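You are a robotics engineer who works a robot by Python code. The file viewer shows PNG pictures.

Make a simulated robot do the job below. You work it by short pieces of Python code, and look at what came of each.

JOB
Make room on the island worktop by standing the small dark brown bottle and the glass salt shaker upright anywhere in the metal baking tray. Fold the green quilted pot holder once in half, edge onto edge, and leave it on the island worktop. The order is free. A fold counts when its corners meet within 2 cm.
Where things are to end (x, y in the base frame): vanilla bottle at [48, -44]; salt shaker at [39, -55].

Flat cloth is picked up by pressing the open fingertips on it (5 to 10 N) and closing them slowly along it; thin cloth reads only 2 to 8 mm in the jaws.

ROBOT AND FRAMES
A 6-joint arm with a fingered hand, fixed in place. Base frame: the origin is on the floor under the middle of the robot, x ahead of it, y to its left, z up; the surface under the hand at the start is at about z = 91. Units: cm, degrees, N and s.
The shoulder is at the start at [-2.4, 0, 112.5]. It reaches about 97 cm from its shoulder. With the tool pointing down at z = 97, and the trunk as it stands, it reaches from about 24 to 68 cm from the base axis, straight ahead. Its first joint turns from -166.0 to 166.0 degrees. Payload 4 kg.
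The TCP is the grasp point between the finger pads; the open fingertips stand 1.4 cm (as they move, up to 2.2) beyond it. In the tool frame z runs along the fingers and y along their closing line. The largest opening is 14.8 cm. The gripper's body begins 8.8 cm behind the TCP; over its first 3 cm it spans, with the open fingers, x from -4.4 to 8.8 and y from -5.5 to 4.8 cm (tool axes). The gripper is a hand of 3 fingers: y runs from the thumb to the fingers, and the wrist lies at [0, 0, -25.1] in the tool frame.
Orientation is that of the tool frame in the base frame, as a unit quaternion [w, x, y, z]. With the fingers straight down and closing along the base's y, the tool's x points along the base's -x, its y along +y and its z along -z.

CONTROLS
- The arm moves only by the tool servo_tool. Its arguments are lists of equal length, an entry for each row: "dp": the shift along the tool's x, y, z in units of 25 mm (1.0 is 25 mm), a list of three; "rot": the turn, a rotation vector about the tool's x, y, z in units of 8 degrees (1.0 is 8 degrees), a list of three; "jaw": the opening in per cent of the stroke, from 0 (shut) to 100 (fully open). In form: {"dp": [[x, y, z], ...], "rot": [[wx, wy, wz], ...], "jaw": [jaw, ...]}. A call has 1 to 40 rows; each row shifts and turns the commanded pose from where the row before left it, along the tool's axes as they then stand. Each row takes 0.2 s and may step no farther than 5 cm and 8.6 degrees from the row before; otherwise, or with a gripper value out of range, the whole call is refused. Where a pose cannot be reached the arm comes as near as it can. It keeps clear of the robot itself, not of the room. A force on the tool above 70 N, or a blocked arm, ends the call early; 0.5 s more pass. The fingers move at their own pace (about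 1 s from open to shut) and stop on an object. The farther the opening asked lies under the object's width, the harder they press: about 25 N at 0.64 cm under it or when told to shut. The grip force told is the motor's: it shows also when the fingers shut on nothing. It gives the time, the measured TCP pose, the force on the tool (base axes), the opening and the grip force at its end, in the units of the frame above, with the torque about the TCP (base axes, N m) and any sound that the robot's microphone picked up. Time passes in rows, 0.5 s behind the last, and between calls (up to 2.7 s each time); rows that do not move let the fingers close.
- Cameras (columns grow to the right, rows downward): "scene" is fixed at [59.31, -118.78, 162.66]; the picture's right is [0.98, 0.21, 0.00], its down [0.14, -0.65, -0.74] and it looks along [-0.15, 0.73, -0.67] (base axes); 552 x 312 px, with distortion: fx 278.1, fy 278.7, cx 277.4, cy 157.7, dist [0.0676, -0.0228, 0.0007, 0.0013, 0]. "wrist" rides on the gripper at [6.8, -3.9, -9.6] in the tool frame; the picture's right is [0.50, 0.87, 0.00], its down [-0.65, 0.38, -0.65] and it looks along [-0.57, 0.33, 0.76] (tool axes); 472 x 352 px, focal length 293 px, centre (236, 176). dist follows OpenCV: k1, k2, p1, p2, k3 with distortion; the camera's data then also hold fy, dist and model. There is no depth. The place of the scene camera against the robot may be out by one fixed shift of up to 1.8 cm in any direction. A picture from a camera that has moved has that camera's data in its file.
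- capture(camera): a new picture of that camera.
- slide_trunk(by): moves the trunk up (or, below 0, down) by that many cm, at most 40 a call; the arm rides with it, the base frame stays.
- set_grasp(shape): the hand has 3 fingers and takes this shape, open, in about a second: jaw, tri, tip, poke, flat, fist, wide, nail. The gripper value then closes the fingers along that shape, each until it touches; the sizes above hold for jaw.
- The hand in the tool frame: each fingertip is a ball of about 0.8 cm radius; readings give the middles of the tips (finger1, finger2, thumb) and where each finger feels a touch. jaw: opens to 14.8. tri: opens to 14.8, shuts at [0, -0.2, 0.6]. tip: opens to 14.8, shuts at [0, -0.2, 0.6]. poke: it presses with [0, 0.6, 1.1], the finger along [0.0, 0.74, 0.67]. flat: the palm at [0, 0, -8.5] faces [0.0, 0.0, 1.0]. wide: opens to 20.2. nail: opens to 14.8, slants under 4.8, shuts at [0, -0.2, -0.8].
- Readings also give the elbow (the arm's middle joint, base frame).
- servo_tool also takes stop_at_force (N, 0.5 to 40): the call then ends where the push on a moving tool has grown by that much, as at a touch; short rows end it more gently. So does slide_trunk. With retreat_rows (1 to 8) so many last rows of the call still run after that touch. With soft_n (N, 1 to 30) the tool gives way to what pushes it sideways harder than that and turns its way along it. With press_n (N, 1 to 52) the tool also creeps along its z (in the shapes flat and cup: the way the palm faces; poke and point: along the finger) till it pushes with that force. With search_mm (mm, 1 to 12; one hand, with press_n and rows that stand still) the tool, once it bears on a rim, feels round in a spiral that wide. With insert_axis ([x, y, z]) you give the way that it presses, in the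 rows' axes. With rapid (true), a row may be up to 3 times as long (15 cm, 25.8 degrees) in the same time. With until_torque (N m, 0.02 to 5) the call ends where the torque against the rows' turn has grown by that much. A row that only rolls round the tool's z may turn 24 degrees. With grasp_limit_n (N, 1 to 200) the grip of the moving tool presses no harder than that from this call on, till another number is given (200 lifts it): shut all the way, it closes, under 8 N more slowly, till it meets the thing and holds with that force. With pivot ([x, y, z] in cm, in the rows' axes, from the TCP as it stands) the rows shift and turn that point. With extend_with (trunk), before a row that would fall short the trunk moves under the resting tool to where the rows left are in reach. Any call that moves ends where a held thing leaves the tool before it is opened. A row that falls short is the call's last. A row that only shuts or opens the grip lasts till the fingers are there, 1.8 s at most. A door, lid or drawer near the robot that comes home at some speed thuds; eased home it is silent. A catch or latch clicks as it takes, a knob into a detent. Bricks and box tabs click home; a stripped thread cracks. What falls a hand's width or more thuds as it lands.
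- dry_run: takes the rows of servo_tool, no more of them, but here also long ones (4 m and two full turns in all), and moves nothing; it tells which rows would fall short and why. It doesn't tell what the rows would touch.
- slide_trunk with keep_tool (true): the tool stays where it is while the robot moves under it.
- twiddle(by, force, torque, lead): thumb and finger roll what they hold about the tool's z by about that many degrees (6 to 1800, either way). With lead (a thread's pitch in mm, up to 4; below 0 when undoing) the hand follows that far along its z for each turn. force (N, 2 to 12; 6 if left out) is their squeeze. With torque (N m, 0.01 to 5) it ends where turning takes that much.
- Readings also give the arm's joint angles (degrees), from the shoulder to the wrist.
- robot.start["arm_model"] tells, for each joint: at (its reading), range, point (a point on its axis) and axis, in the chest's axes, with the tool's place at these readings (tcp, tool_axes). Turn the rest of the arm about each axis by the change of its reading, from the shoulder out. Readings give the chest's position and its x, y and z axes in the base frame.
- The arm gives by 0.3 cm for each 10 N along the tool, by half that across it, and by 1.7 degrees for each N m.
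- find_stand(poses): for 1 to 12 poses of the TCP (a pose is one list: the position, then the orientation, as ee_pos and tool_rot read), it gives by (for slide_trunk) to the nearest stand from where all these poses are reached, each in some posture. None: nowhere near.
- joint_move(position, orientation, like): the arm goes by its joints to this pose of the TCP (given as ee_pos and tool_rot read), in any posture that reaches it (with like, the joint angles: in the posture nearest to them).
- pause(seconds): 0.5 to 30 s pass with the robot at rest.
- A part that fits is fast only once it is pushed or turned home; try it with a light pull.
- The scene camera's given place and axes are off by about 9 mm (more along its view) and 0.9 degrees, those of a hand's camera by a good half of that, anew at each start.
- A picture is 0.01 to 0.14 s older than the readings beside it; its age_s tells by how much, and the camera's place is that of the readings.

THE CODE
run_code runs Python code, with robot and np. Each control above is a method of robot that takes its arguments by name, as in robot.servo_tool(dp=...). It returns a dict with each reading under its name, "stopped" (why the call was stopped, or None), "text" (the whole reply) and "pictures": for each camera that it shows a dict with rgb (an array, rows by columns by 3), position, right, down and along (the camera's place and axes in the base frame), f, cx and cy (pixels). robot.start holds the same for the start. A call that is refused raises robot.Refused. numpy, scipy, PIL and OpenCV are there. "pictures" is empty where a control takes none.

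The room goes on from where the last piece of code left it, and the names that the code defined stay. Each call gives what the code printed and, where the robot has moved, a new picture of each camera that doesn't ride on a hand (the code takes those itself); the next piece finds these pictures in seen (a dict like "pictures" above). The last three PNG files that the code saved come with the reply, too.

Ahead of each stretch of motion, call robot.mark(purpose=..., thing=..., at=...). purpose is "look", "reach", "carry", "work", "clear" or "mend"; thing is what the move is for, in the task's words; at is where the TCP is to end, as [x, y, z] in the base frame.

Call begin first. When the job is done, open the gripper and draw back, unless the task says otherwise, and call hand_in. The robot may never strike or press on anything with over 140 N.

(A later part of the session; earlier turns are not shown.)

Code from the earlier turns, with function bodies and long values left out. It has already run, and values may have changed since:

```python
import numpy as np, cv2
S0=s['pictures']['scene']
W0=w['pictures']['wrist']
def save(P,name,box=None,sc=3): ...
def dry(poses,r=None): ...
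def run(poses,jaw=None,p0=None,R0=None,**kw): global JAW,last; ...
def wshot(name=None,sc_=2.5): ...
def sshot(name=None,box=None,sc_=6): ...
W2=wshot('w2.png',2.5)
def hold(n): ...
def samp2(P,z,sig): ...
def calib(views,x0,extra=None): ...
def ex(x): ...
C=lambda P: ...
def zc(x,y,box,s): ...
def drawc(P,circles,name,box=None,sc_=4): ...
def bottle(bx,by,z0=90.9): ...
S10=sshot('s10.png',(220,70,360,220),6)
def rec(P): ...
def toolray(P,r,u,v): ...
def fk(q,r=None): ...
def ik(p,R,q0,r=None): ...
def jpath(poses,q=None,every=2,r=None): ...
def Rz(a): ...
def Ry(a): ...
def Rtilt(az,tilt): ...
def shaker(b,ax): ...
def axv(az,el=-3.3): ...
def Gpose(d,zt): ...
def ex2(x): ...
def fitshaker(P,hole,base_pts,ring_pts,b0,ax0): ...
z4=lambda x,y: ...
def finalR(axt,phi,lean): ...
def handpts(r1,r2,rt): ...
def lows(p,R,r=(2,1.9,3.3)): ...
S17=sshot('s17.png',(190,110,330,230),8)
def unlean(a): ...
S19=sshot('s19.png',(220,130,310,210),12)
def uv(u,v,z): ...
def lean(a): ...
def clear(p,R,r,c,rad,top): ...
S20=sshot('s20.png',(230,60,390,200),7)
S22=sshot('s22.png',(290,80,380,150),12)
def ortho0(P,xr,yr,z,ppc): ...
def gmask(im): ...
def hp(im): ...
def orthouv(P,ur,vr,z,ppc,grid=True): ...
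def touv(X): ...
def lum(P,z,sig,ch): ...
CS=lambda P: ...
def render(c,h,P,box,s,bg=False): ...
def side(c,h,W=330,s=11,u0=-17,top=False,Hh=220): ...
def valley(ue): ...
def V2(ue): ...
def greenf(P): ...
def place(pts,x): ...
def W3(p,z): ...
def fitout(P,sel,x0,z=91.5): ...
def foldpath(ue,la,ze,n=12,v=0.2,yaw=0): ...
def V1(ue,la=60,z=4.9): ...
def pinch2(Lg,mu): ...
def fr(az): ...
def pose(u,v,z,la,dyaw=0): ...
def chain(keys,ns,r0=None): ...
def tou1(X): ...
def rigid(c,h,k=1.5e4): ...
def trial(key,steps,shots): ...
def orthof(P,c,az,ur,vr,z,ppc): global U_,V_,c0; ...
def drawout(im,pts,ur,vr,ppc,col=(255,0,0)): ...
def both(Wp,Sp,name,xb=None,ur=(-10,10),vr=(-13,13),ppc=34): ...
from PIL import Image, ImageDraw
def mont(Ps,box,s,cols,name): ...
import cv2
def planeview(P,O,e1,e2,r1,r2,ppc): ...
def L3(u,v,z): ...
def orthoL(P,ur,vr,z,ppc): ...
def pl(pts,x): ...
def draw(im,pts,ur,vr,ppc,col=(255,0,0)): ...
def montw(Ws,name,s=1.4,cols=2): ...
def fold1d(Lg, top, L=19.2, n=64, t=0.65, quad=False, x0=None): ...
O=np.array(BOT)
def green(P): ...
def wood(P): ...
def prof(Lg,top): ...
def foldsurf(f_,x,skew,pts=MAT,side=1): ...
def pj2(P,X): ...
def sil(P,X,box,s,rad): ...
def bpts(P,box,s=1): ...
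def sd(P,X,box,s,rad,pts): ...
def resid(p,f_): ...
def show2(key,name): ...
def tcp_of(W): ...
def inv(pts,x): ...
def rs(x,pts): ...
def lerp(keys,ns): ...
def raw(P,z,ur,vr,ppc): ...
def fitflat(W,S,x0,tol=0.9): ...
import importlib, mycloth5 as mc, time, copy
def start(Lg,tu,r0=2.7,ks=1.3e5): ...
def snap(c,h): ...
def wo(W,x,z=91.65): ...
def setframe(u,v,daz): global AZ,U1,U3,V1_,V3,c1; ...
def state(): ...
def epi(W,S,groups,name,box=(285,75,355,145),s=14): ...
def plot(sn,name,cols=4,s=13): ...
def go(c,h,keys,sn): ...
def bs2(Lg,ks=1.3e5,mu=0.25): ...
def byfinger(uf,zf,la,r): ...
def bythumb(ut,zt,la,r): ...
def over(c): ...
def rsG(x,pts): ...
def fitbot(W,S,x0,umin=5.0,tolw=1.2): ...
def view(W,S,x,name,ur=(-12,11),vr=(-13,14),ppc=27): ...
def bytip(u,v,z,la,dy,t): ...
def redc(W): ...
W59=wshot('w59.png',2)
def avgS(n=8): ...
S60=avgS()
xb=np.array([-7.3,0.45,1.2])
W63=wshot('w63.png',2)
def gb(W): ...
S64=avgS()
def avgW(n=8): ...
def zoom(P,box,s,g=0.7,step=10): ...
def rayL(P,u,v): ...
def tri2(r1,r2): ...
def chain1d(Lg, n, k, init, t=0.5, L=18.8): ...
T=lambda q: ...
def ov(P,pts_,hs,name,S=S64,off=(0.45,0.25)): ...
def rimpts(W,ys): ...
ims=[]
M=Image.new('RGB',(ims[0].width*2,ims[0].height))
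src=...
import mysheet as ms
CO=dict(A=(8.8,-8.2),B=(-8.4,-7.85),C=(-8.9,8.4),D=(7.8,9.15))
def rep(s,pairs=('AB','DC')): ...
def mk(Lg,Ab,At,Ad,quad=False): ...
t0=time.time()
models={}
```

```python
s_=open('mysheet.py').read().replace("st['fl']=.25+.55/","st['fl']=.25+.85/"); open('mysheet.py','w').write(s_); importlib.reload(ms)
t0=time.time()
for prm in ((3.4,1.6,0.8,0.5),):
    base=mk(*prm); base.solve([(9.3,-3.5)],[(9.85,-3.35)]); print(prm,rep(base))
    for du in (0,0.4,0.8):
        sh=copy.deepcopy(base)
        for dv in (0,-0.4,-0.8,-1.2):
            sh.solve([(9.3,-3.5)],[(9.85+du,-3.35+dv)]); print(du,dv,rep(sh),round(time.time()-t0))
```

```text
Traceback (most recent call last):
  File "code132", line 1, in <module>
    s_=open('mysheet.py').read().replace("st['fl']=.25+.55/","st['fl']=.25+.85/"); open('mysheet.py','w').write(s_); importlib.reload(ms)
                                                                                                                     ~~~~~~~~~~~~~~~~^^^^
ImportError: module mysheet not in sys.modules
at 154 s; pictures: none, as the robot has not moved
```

```python
import types
def loadms():
    m=types.ModuleType('ms'); exec(open('mysheet.py').read(),m.__dict__); return m
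ms=loadms()
def clone(s):
    c=copy.copy(s); c.x=s.x.copy(); return c
t0=time.time()
for prm in ((3.4,1.6,0.8,0.5),):
    base=mk(*prm); base.solve([(9.3,-3.5)],[(9.85,-3.35)]); print(prm,rep(base))
    for du in (0,0.4,0.8):
        sh=clone(base)
        for dv in (0,-0.4,-0.8,-1.2):
            sh.solve([(9.3,-3.5)],[(9.85+du,-3.35+dv)]); print(du,dv,rep(sh),round(time.time()-t0))
```

```text
(3.4, 1.6, 0.8, 0.5)  A-B [ 0.79 -0.05  0.61] 1.00 D-C [-1.06  0.91  2.31] 2.70 hump [3.37, 3.89, 4.59] N 19.7 at v=-1.3 F [17.1 -9.4] gn 0.00
0 0  A-B [ 0.79 -0.05  0.61] 1.00 D-C [-1.06  0.91  2.31] 2.70 hump [3.37, 3.89, 4.59] N 19.7 at v=-1.3 F [17.1 -9.4] gn 0.00 3
0 -0.4  A-B [ 0.67 -0.48  0.56] 1.00 D-C [-0.4   0.53  2.07] 2.17 hump [3.37, 3.94, 4.62] N 23.8 at v=-2.0 F [11.1 -5.9] gn 0.00 6
0 -0.8  A-B [ 0.56 -0.92  0.52] 1.20 D-C [0.3  0.11 1.74] 1.77 hump [3.37, 3.95, 4.6] N 23.8 at v=-3.3 F [ 5. -1.] gn 0.00 9
0 -1.2  A-B [ 0.43 -1.31  0.51] 1.47 D-C [ 0.95 -0.3   1.55] 1.84 hump [3.38, 3.92, 4.75] N 21.8 at v=-4.6 F [1.5 1.4] gn 0.00 11
0.4 0  A-B [ 1.16 -0.15  0.41] 1.25 D-C [-0.46  0.82  2.08] 2.28 hump [3.35, 3.93, 4.6] N 25.3 at v=-1.6 F [15.4 -3.4] gn 0.00 14
0.4 -0.4  A-B [ 1.03 -0.59  0.36] 1.24 D-C [0.17 0.43 1.8 ] 1.86 hump [3.32, 3.93, 4.59] N 22.4 at v=-3.4 F [10.  1.] gn 0.00 17
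0.4 -0.8  A-B [ 0.9  -0.99  0.34] 1.38 D-C [0.82 0.03 1.6 ] 1.79 hump [3.31, 3.9, 4.77] N 19.6 at v=-5.0 F [5.8 3.9] gn 0.00 20
0.4 -1.2  A-B [ 0.77 -1.37  0.31] 1.60 D-C [ 1.47 -0.38  1.49] 2.13 hump [3.32, 3.86, 4.74] N 20.3 at v=-5.3 F [2.9 5.4] gn 0.00 22
0.8 0  A-B [ 1.52 -0.25  0.2 ] 1.56 D-C [0.1  0.74 1.76] 1.91 hump [3.34, 3.9, 4.55] N 18.8 at v=-4.1 F [13.2  3. ] gn 0.00 25
0.8 -0.4  A-B [ 1.39 -0.66  0.16] 1.54 D-C [0.73 0.36 1.61] 1.80 hump [3.32, 3.88, 4.55] N 18.0 at v=-5.3 F [9.  5.8] gn 0.00 28
0.8 -0.8  A-B [ 1.25 -1.03  0.17] 1.63 D-C [ 1.32 -0.02  1.51] 2.01 hump [3.3, 3.83, 4.73] N 17.5 at v=-5.5 F [6.3 6.7] gn 0.00 30
0.8 -1.2  A-B [ 1.14 -1.42  0.17] 1.83 D-C [ 1.96 -0.45  1.39] 2.44 hump [3.34, 3.84, 4.67] N 15.3 at v=-5.9 F [3.2 8.8] gn 0.00 33
at 154 s; pictures: none, as the robot has not moved
```

```python
names=[n for n in (0,1,2,4,5,6,7,8,9,10,11,12,13,14,15,16,17,18,19,20,21,22) if green(globals()['W%d'%n]).mean()>0.01]
print(names)
montw([globals()['W%d'%n] for n in names][:16],'m1.png',s=0.75,cols=4)
mont([S0,S10,S17,S19,S20,S22],(295,95,365,140),7,3,'m2.png')
```

```text
[0, 1, 2, 4, 5, 6, 7, 8, 9, 10, 11, 12, 13, 14, 15, 16, 20, 21, 22]
at 154 s; pictures: m1.png, m2.png
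```

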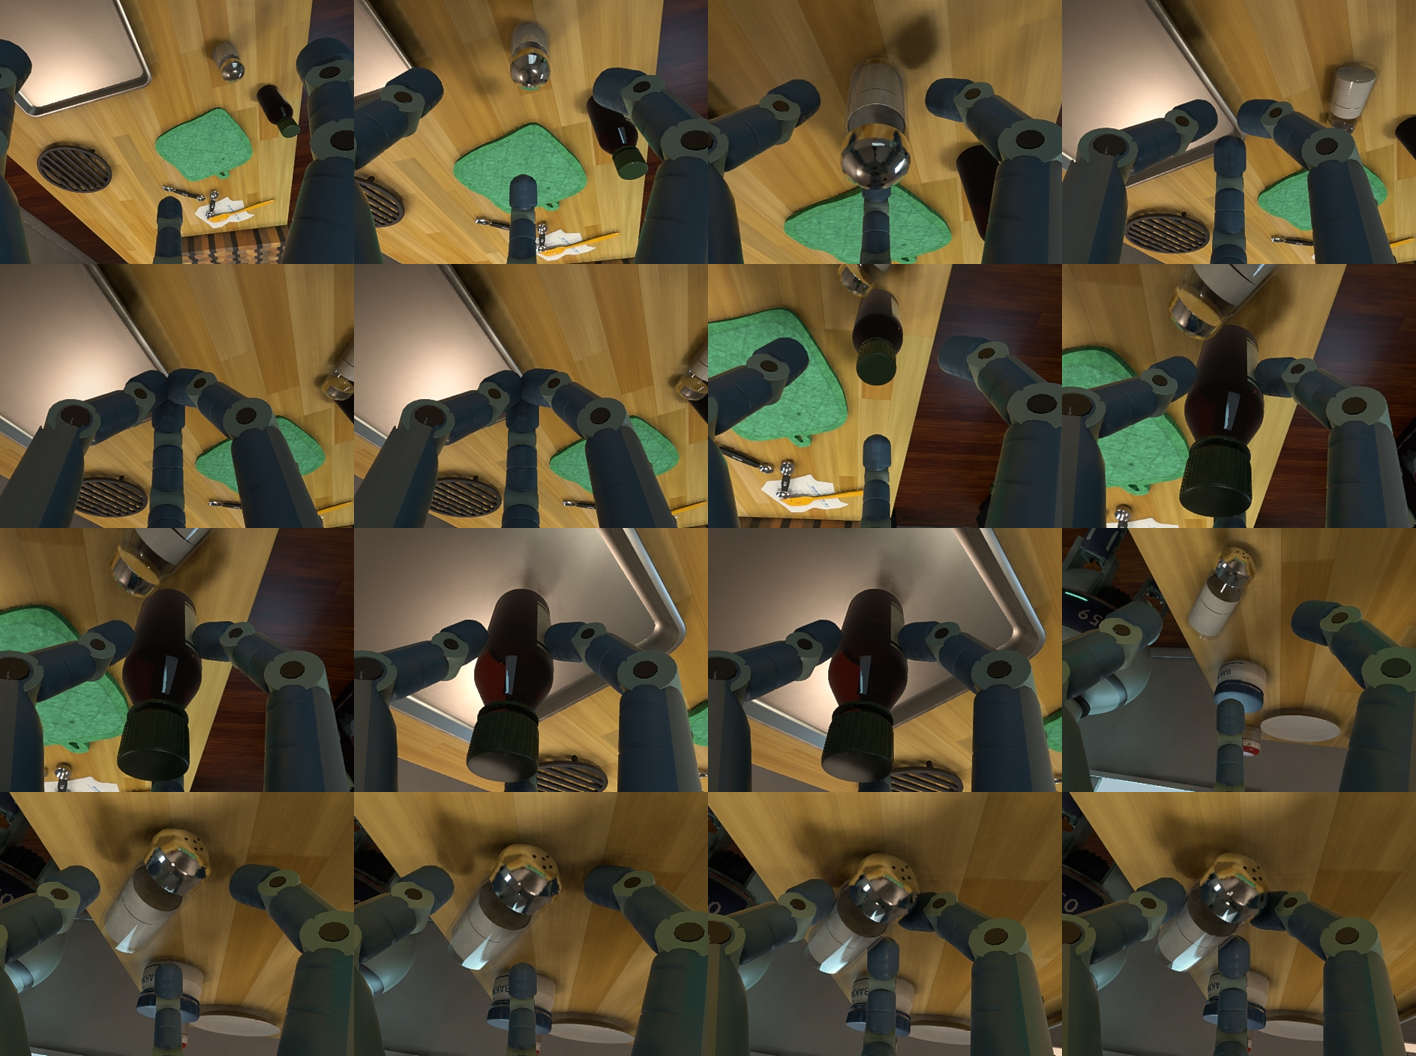

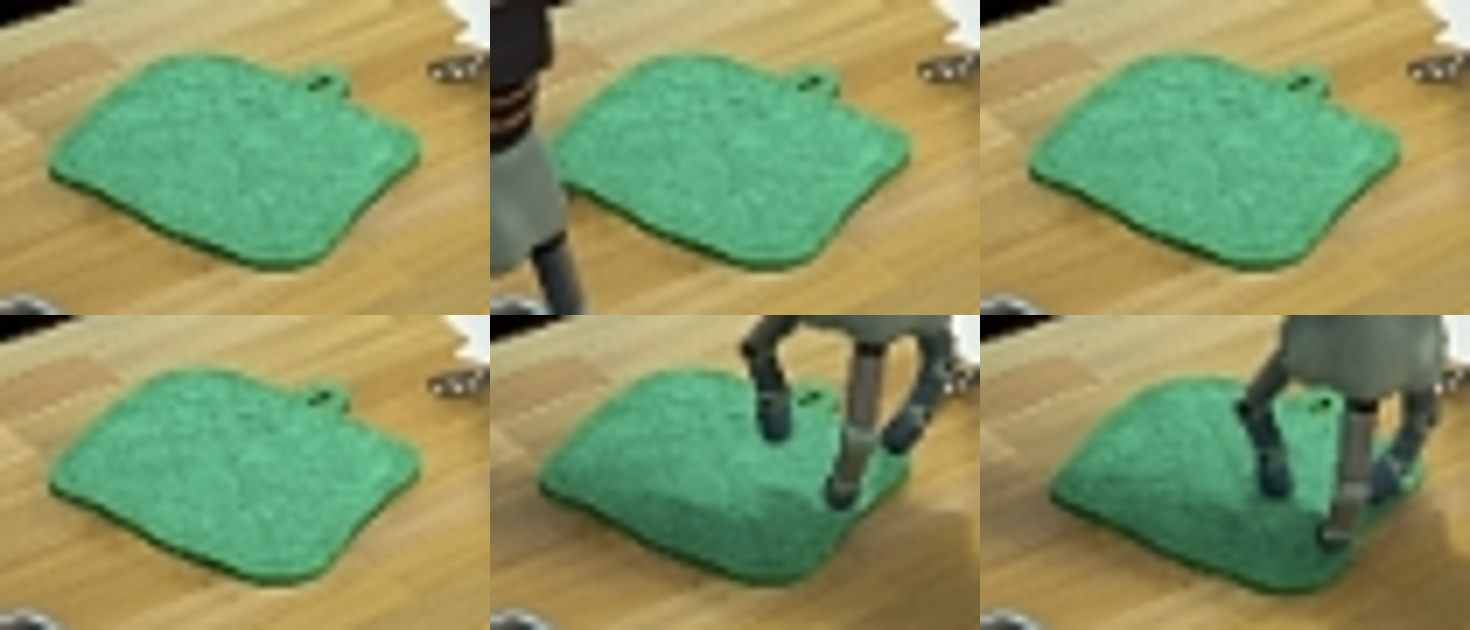

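```python
ims=[]
ur=(-12,18);vr=(-8,22);ppc=22
for n in (0,1,2,7):
    P=C(globals()['W%d'%n]); print(n,np.round(tou1(P['position'])[0],1))
    ims.append(orthoL(P,ur,vr,91.7,ppc))
P=C(W0); a=np.asarray(orthoL(P,ur,vr,91.7,ppc)).astype(float); m=((a[...,1]>a[...,0]*1.18)&(a[...,1]>a[...,2]*1.08)&(a[...,1]>95)).astype(np.uint8)
m=cv2.morphologyEx(m,cv2.MORPH_CLOSE,np.ones((5,5),np.uint8)); cs,_=cv2.findContours(m,cv2.RETR_EXTERNAL,cv2.CHAIN_APPROX_NONE); cc_=max(cs,key=len)[:,0]
M=Image.new('RGB',(ims[0].width*2,ims[0].height*2))
for i,im in enumerate(ims):
    d=ImageDraw.Draw(im)
    for x,y in cc_[::7]: d.ellipse([x-1,y-1,x+1,y+1],fill=(255,0,0))
    M.paste(im,((i%2)*im.width,(i//2)*im.height))
M.save('m1.png')
zoom(W2,(90,220,340,352),5,g=0.8,step=50).save('m2.png')
```

```text
0 [ -3.7 -30.1 128.7]
1 [ -8.9 -21.4 115.9]
2 [ -9.3 -21.2 106. ]
7 [-12.4 -10.9 114.9]
at 154 s; pictures: m1.png, m2.png
```

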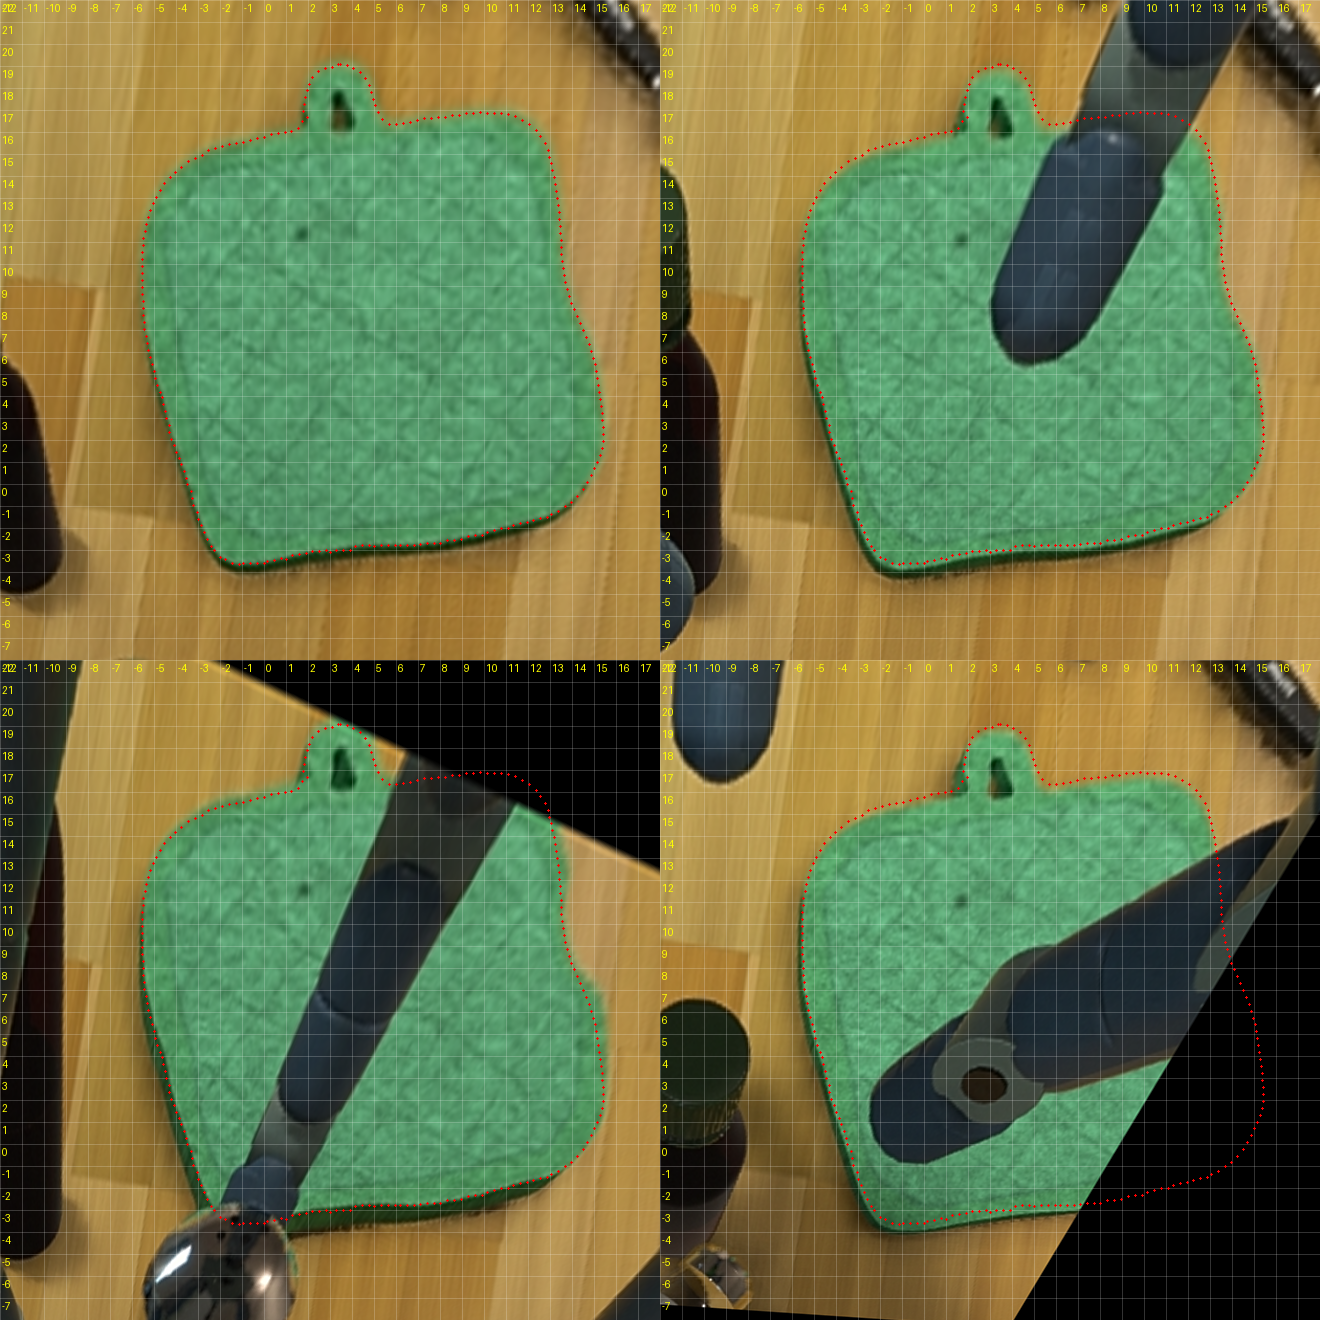

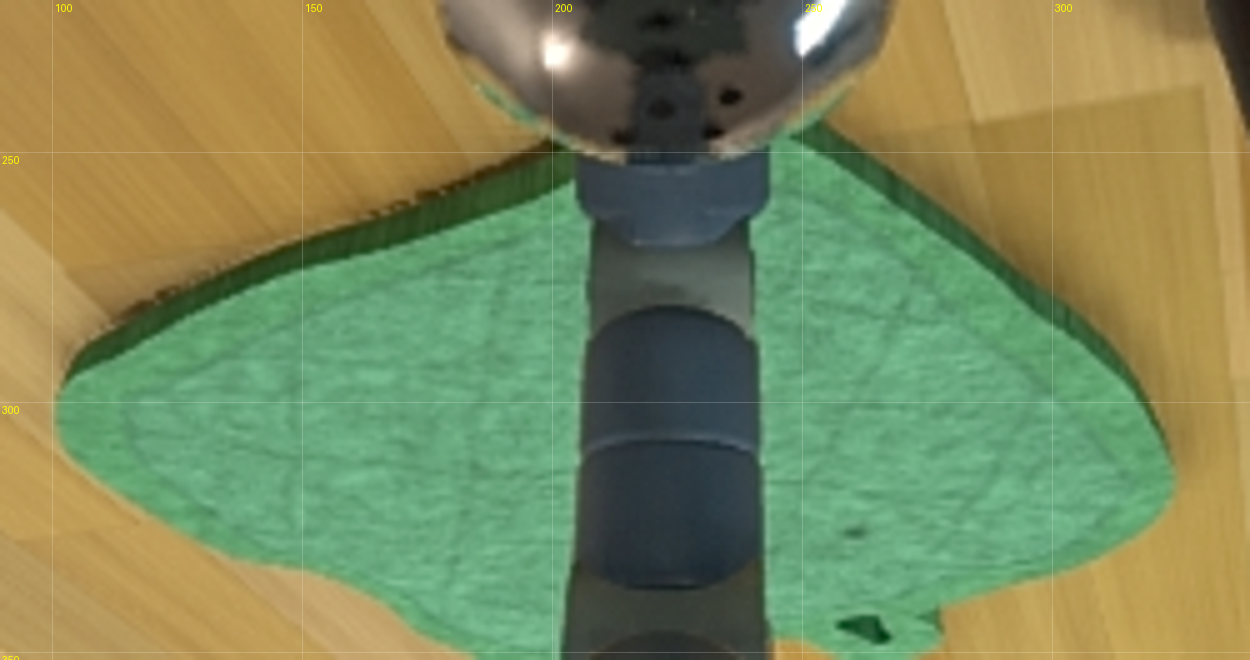

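```python
th=(0.0,-3.28,0.52)
ks=[(-7.2,19.3,102.2,2),(-6.9,16.5,101.7,4),(-6.5,13.4,101,7),(-6.1,10.4,99.9,10),(-5.85,8.2,98.6,12),(-5.7,7.1,97.3,12),(-5.7,6.9,96.3,12),(-5.62,6.9,95.5,12),(-5.52,6.85,94.7,12),(-5.42,6.8,94.0,12),(-5.35,6.75,93.4,12),(-5.3,6.75,93.05,12)]
ps=[bytip(u,v,z,la,-2,th) for u,v,z,la in ks]
print(dry(ps))
robot.mark(purpose='work',thing='green quilted pot holder',at=[float(round(x,1)) for x in ps[-1][0]])
r=run(ps,jaw=[85,65,45]+[34]*9); state()
W66=wshot('w66.png',2); S66=sshot('s66.png',(270,80,345,140),13)
```

```text
every row is in reach
fingertips at the last pose, as now bent (base frame): [[61.7, -4.2, 94.4], [52.9, -15.4, 94.4], [47.9, -2.4, 91.9]]
{'stopped': None, 'time_s': 156.9, 'ee_pos': [54.06, -7.17, 94.36], 'tool_rot': [0.09, 0.894, 0.436, 0.045], 'ft_force': [-0.4, 1.0, 2.6], 'torque': [0.04, 0.03, -0.05], 'finger_gap': 5.0, 'grasp_force': 0.1, 'fingertips': [[2.82, 1.63, 0.65], [-2.94, 1.68, 0.58], [-0.02, -3.16, 0.64]]}
{"joints allow a turn about the tool's z of": [130.0, -210.0]}
TCP [-2.21  6.84 94.36] lean 11.6 roll -0.1 dyaw -1.0 cop u -1.85 v 0.53 tips [[-0.43, 9.63, 94.06], [-0.5, 3.87, 94.12], [-5.18, 6.87, 93.1]]
at 157 s; pictures: scene, w66.png, s66.png
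```

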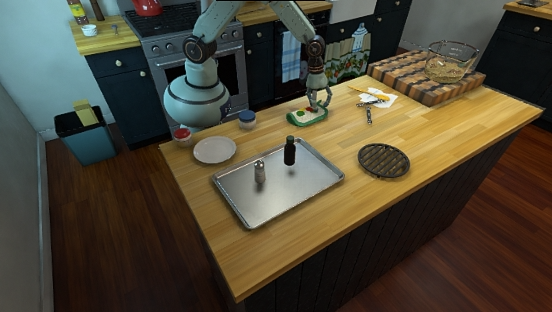

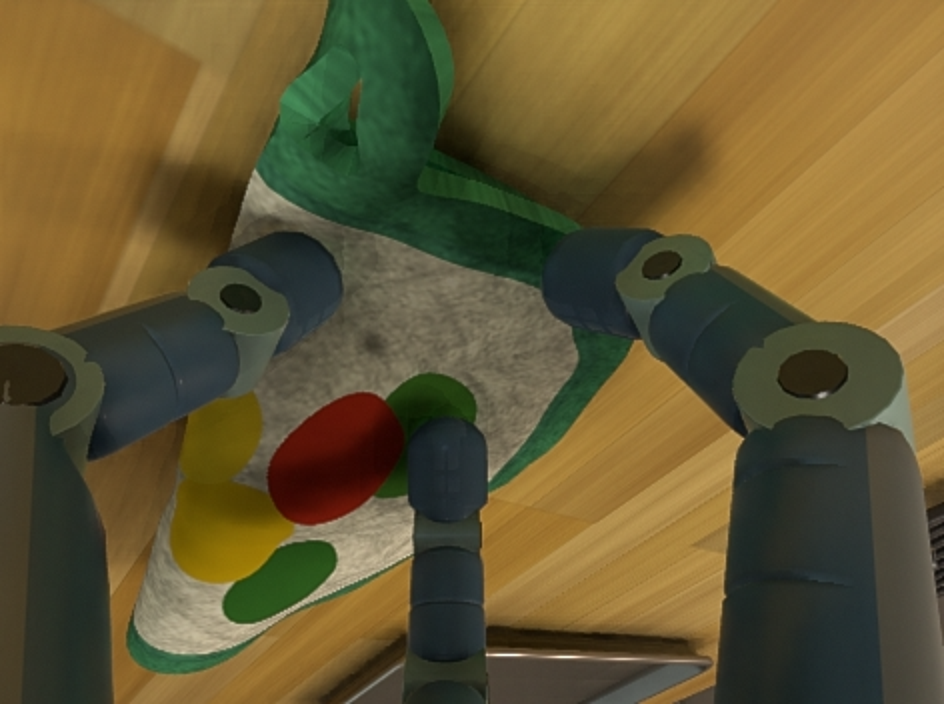

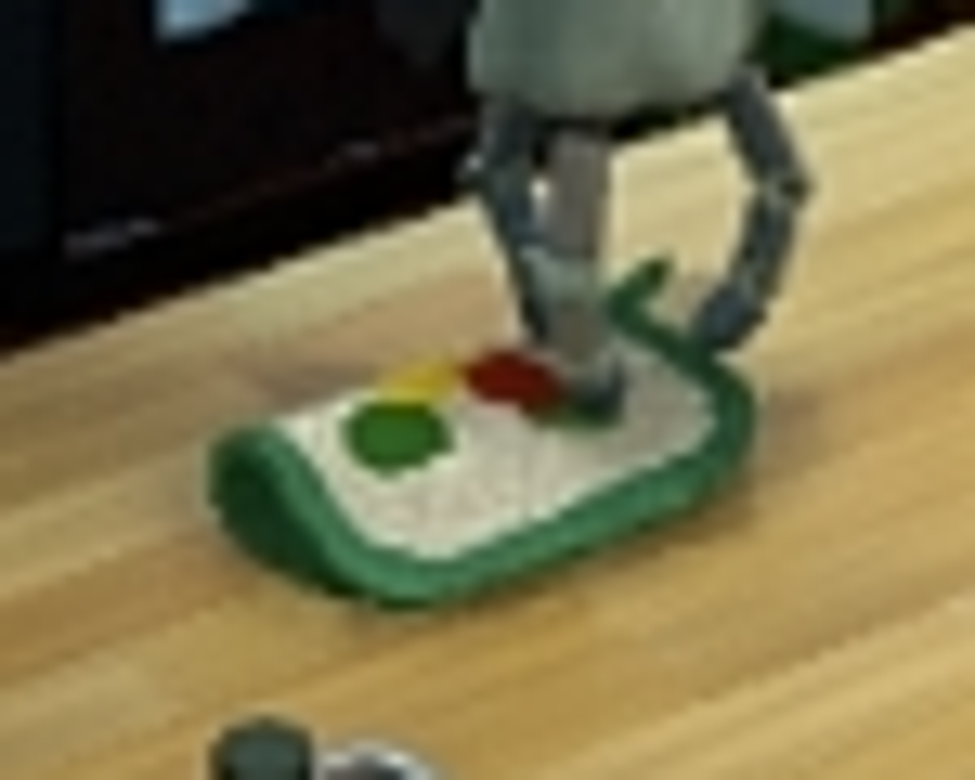

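```python
r=run(hold(6),jaw=34,press_n=9); state()
W67=wshot('w67.png',2); view(W67,avgS(3),xb,'m1.png')
```

```text
{'stopped': None, 'time_s': 158.2, 'ee_pos': [54.14, -7.31, 94.2], 'tool_rot': [0.091, 0.894, 0.436, 0.045], 'ft_force': [-0.7, 1.4, 8.8], 'torque': [0.24, 0.18, -0.02], 'finger_gap': 5.1, 'grasp_force': 0.0, 'fingertips': [[2.82, 1.63, 0.65], [-2.94, 1.68, 0.58], [-0.02, -3.3, 0.56]]}
{'mean force': [-0.98, 0.79, 6.71], "joints allow a turn about the tool's z of": [130.0, -210.0]}
TCP [-2.06  6.78 94.2 ] lean 11.7 roll -0.1 dyaw -1.0 cop u -3.27 v 0.95 tips [[-0.28, 9.57, 93.9], [-0.35, 3.81, 93.97], [-5.18, 6.81, 92.98]]
at 158 s; pictures: scene, w67.png, m1.png
```

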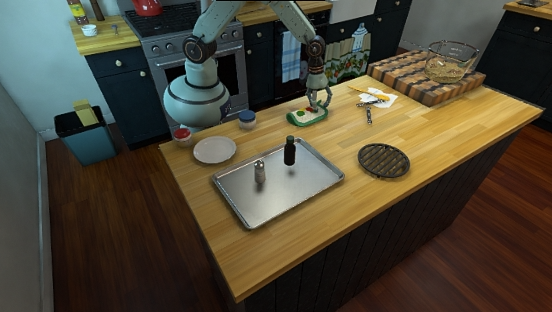

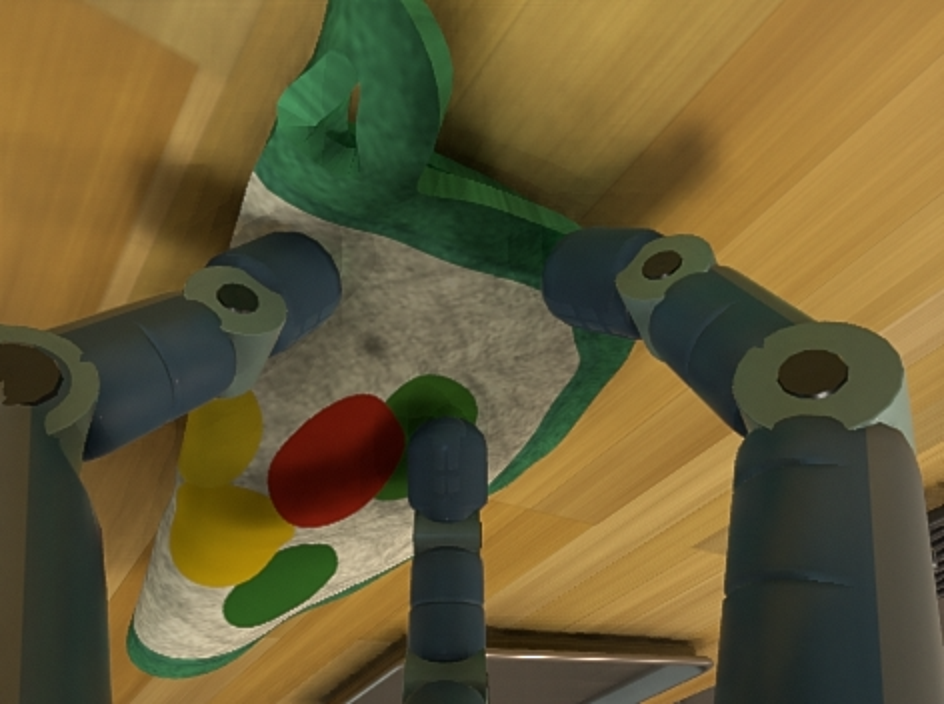

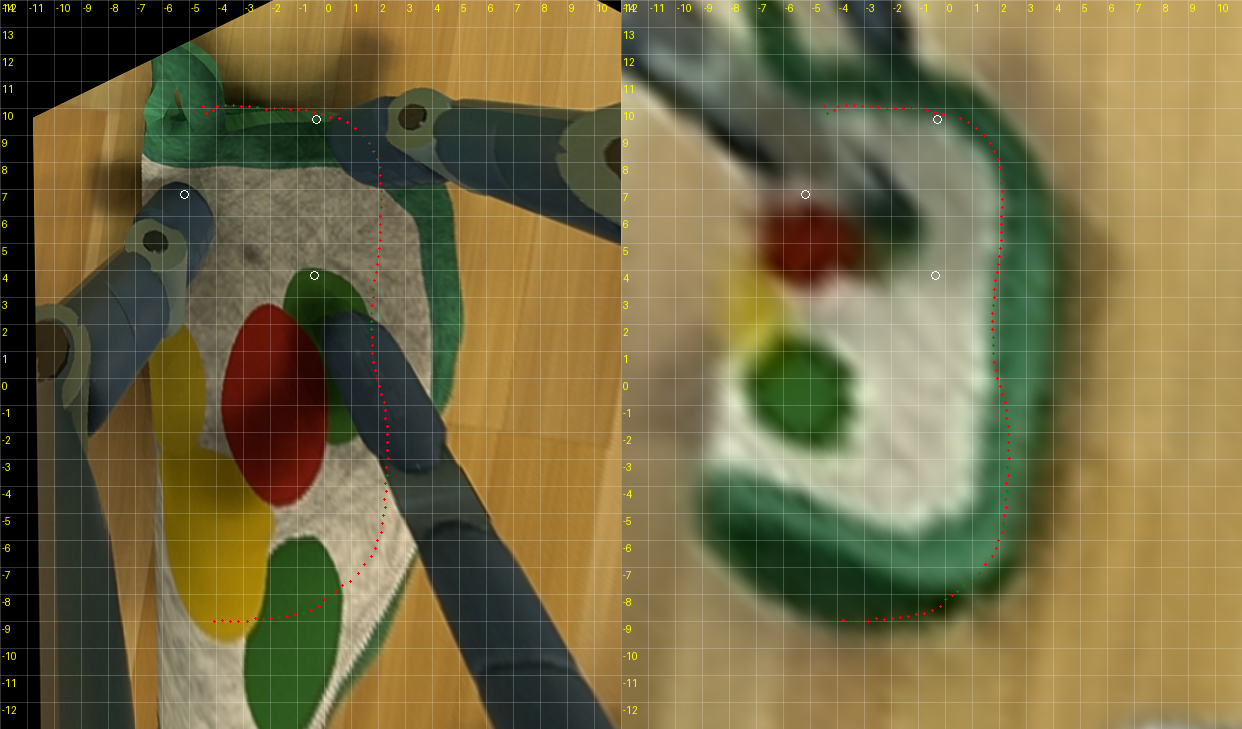

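```python
ps=[bytip(u,6.8,z,12,-2,th) for u,z in ((-5.25,93.1),(-5.28,93.5),(-5.3,93.9),(-5.33,94.3),(-5.35,94.7))]
robot.mark(purpose='clear',thing='green quilted pot holder',at=[float(round(x,1)) for x in ps[-1][0]])
r=run(ps,jaw=34); state()
W68=wshot('w68.png',2); S68=avgS(3); view(W68,S68,xb,'m1.png'); save(S68,'m2.png',(270,80,345,140),13)
```

```text
{'stopped': None, 'time_s': 159.5, 'ee_pos': [53.99, -7.17, 95.52], 'tool_rot': [0.096, 0.894, 0.436, 0.043], 'ft_force': [-0.2, 0.3, 0.5], 'torque': [0.01, 0.01, 0.0], 'finger_gap': 5.09, 'grasp_force': 0.0, 'fingertips': [[2.82, 1.63, 0.65], [-2.94, 1.68, 0.58], [0.04, -3.38, 0.53]]}
{"joints allow a turn about the tool's z of": [130.0, -210.0]}
TCP [-2.26  6.8  95.52] lean 12.1 roll -0.6 dyaw -1.1 cop u -2.80 v 0.39 tips [[-0.48, 9.58, 95.21], [-0.55, 3.82, 95.32], [-5.46, 6.89, 94.29]]
at 160 s; pictures: scene, w68.png, m1.png, m2.png
```

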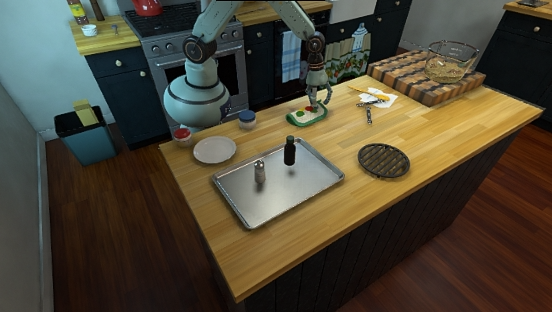

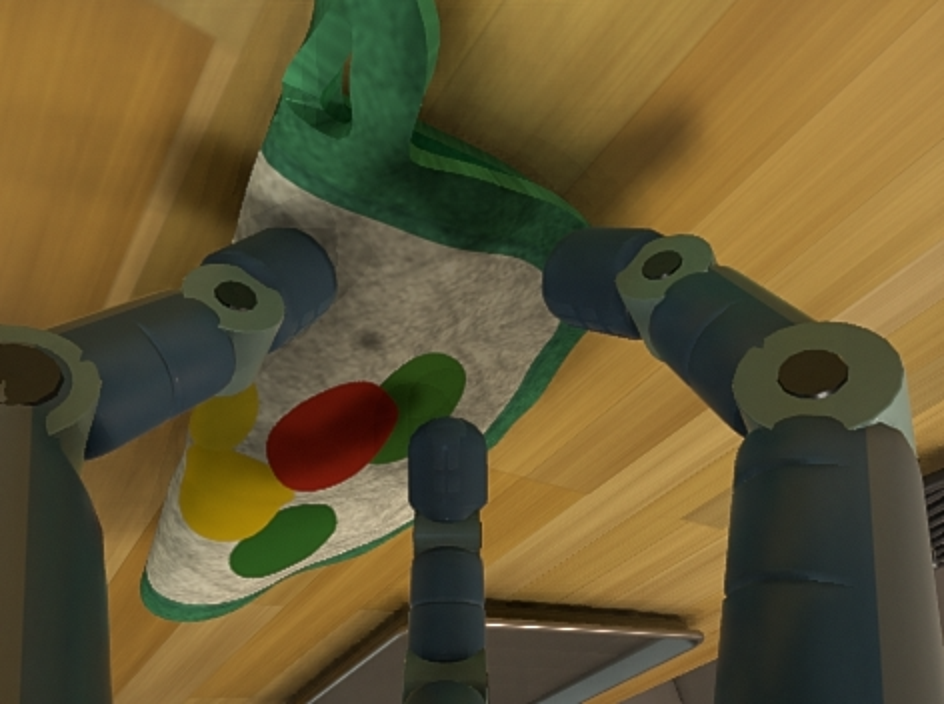

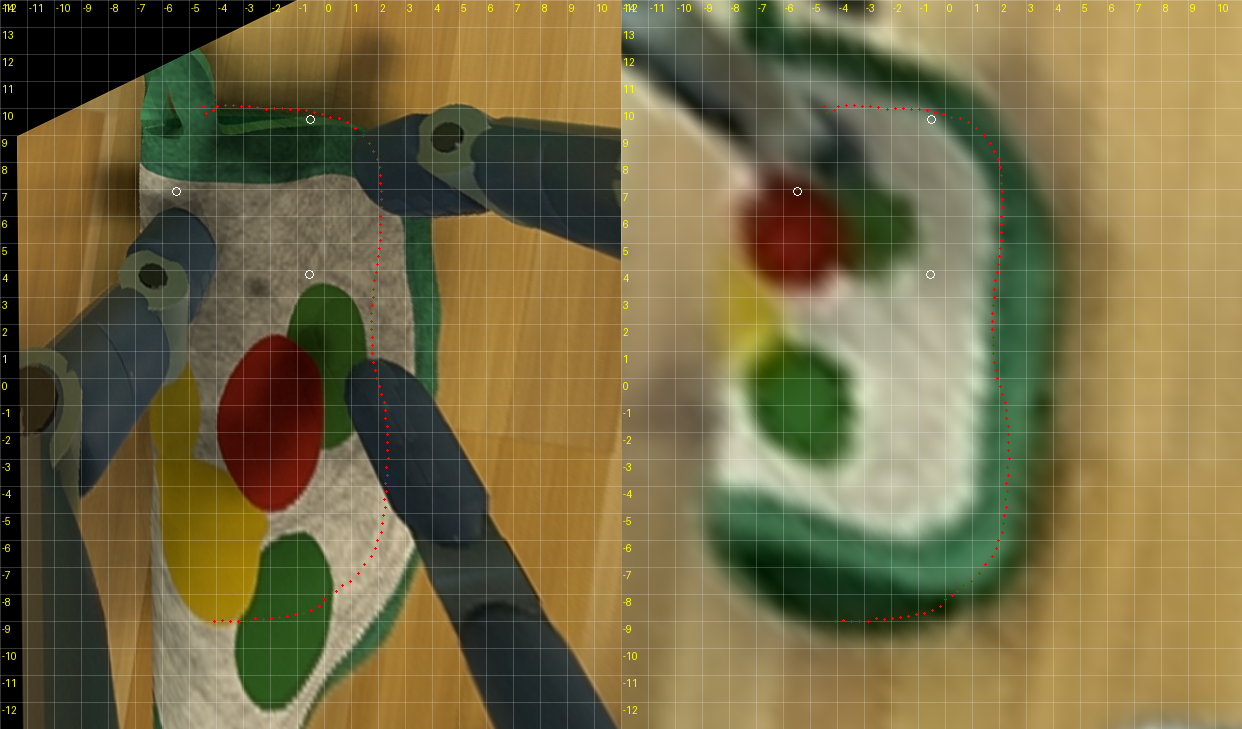

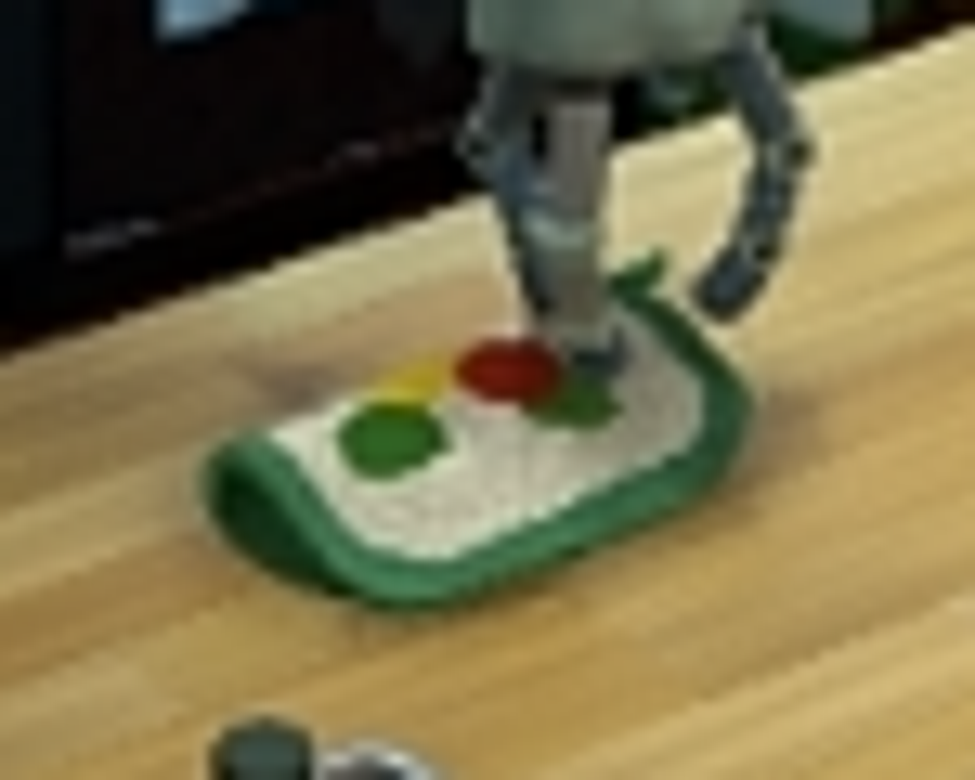

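```python
ps=[bytip(u,6.85,z,12,-2,th) for u,z in ((-5.38,94.75),(-5.4,95.2),(-5.42,95.65),(-5.45,96.1),(-5.45,96.6),(-5.45,97.1))]
robot.mark(purpose='clear',thing='green quilted pot holder',at=[float(round(x,1)) for x in ps[-1][0]])
r=run(ps,jaw=34); state()
W69=avgW(4); S69=avgS(6); view(W69,S69,xb,'m1.png'); save(W69,'w69.png',None,2); mont([S64,S68,S69],(283,92,338,135),9,3,'m2.png')
```

```text
{'stopped': None, 'time_s': 161.2, 'ee_pos': [53.72, -7.19, 98.2], 'tool_rot': [0.096, 0.894, 0.436, 0.043], 'ft_force': [-0.5, 0.0, -0.5], 'torque': [0.0, 0.02, 0.03], 'finger_gap': 5.04, 'grasp_force': 0.1, 'fingertips': [[2.82, 1.63, 0.65], [-2.94, 1.68, 0.58], [0.03, -3.31, 0.58]]}
{"joints allow a turn about the tool's z of": [130.0, -210.0]}
TCP [-2.47  6.62 98.2 ] lean 12.1 roll -0.6 dyaw -1.1 cop u -1597.64 v -1203.14 tips [[-0.69, 9.4, 97.89], [-0.76, 3.65, 98.0], [-5.58, 6.7, 96.94]]
at 161 s; pictures: scene, m1.png, w69.png, m2.png
```

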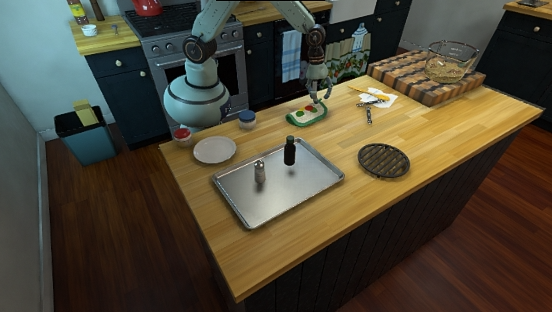

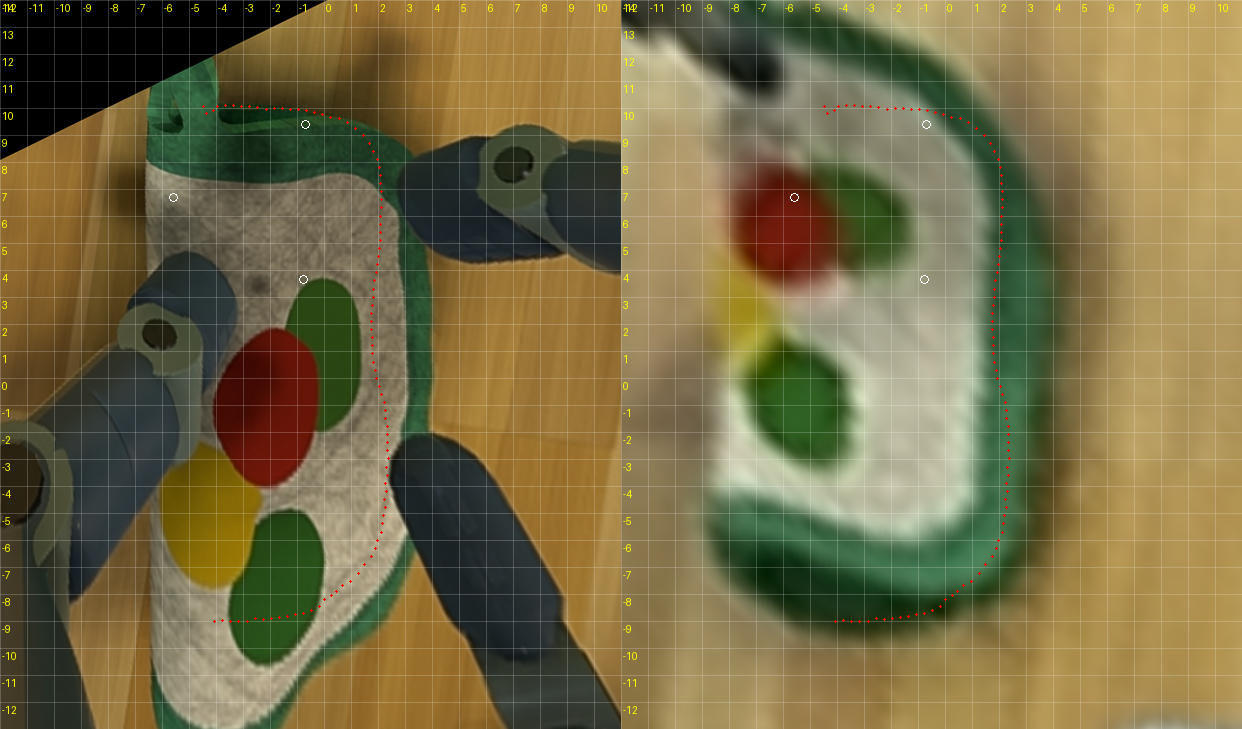

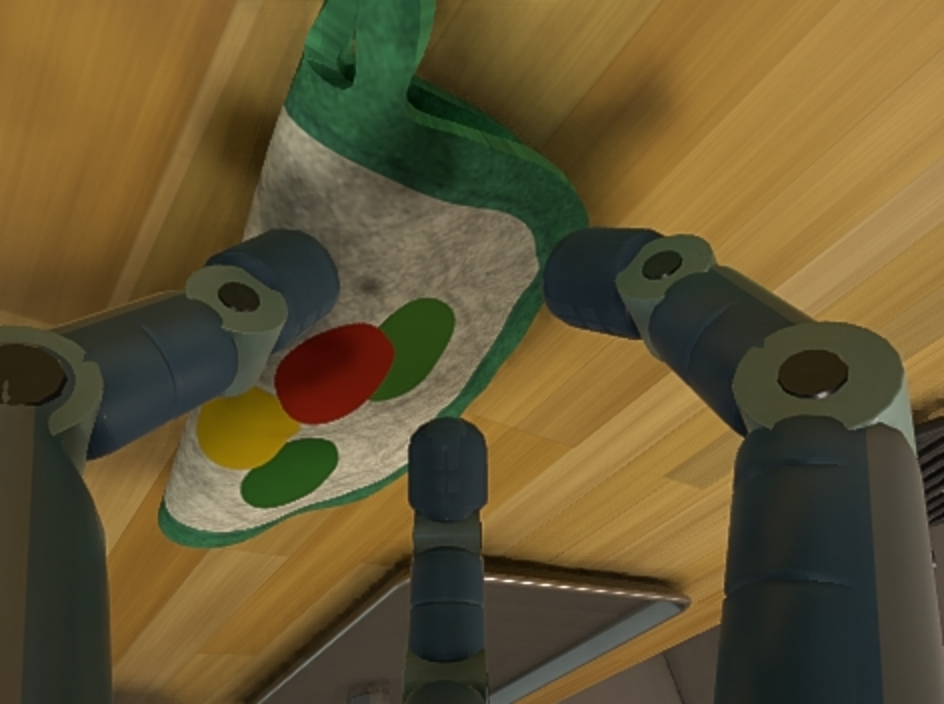

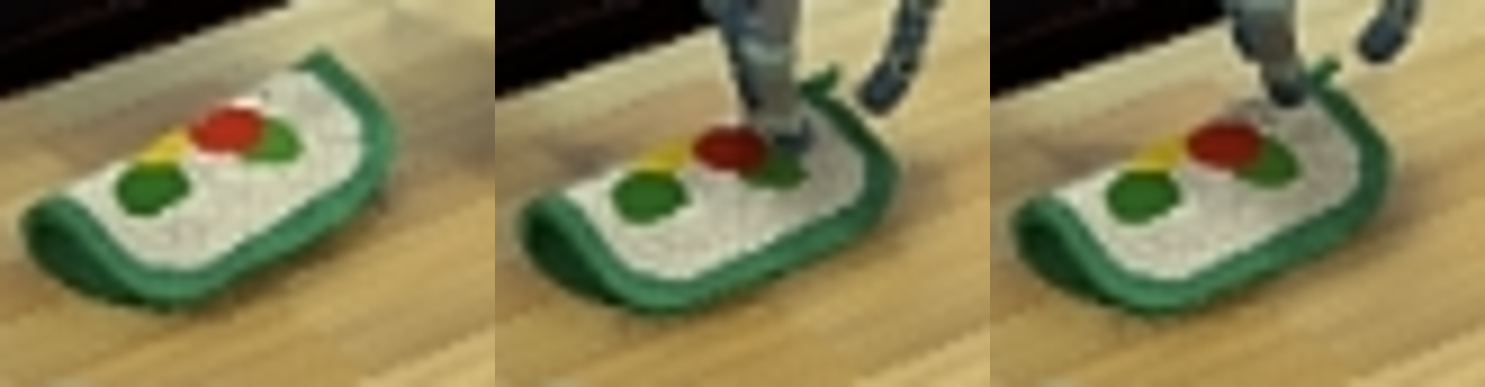

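```python
import inspect
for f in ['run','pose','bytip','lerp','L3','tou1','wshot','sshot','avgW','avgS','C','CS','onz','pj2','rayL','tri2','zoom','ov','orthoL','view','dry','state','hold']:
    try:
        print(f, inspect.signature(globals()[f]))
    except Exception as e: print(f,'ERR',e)
W70=avgW(4); S70=avgS(6)
print(type(W70), W70.keys())
from PIL import Image
Image.fromarray(np.clip(W70['rgb'],0,255).astype(np.uint8)).resize((472*3,352*3),Image.LANCZOS).save('w70.png')
a=np.clip(S70['rgb'],0,255).astype(np.uint8)
Image.fromarray(a[80:140,270:345]).resize((75*14,60*14),Image.BICUBIC).save('s70.png')
Image.fromarray(a).resize((552*2,312*2),Image.BICUBIC).save('s70f.png')
print(state())
```

```text
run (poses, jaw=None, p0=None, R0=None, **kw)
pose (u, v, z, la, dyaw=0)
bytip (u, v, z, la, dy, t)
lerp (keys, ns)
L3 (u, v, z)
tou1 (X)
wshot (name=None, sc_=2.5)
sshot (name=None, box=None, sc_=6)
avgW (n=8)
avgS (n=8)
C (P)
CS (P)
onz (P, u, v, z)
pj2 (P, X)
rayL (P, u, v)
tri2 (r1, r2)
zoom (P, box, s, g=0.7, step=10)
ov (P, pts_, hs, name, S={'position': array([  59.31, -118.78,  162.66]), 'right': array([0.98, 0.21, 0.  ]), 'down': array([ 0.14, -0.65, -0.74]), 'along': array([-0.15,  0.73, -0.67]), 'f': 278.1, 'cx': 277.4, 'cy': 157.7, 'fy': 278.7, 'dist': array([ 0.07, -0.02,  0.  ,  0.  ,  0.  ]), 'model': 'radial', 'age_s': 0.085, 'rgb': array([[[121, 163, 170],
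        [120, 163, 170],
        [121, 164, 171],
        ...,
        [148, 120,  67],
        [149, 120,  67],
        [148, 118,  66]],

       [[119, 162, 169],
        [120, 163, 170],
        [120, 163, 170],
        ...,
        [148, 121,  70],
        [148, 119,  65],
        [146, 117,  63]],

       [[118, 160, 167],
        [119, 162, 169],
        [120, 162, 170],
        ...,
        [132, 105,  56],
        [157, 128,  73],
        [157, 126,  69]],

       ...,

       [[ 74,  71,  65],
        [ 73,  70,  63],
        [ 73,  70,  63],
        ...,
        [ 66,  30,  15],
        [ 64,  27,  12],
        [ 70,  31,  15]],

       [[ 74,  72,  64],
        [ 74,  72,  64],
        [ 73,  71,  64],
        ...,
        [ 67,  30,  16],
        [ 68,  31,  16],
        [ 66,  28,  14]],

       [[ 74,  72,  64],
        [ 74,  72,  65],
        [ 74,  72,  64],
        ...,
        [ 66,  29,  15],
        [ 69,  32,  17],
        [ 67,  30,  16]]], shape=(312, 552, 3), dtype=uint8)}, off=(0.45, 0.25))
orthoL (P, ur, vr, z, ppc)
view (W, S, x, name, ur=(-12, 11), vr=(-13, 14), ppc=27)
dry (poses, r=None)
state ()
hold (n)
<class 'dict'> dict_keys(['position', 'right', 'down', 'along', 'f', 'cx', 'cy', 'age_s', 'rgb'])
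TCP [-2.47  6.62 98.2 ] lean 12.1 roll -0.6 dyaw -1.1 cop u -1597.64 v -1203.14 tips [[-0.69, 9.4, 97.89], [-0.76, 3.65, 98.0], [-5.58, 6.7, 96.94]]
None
at 161 s; pictures: w70.png, s70.png, s70f.png
```

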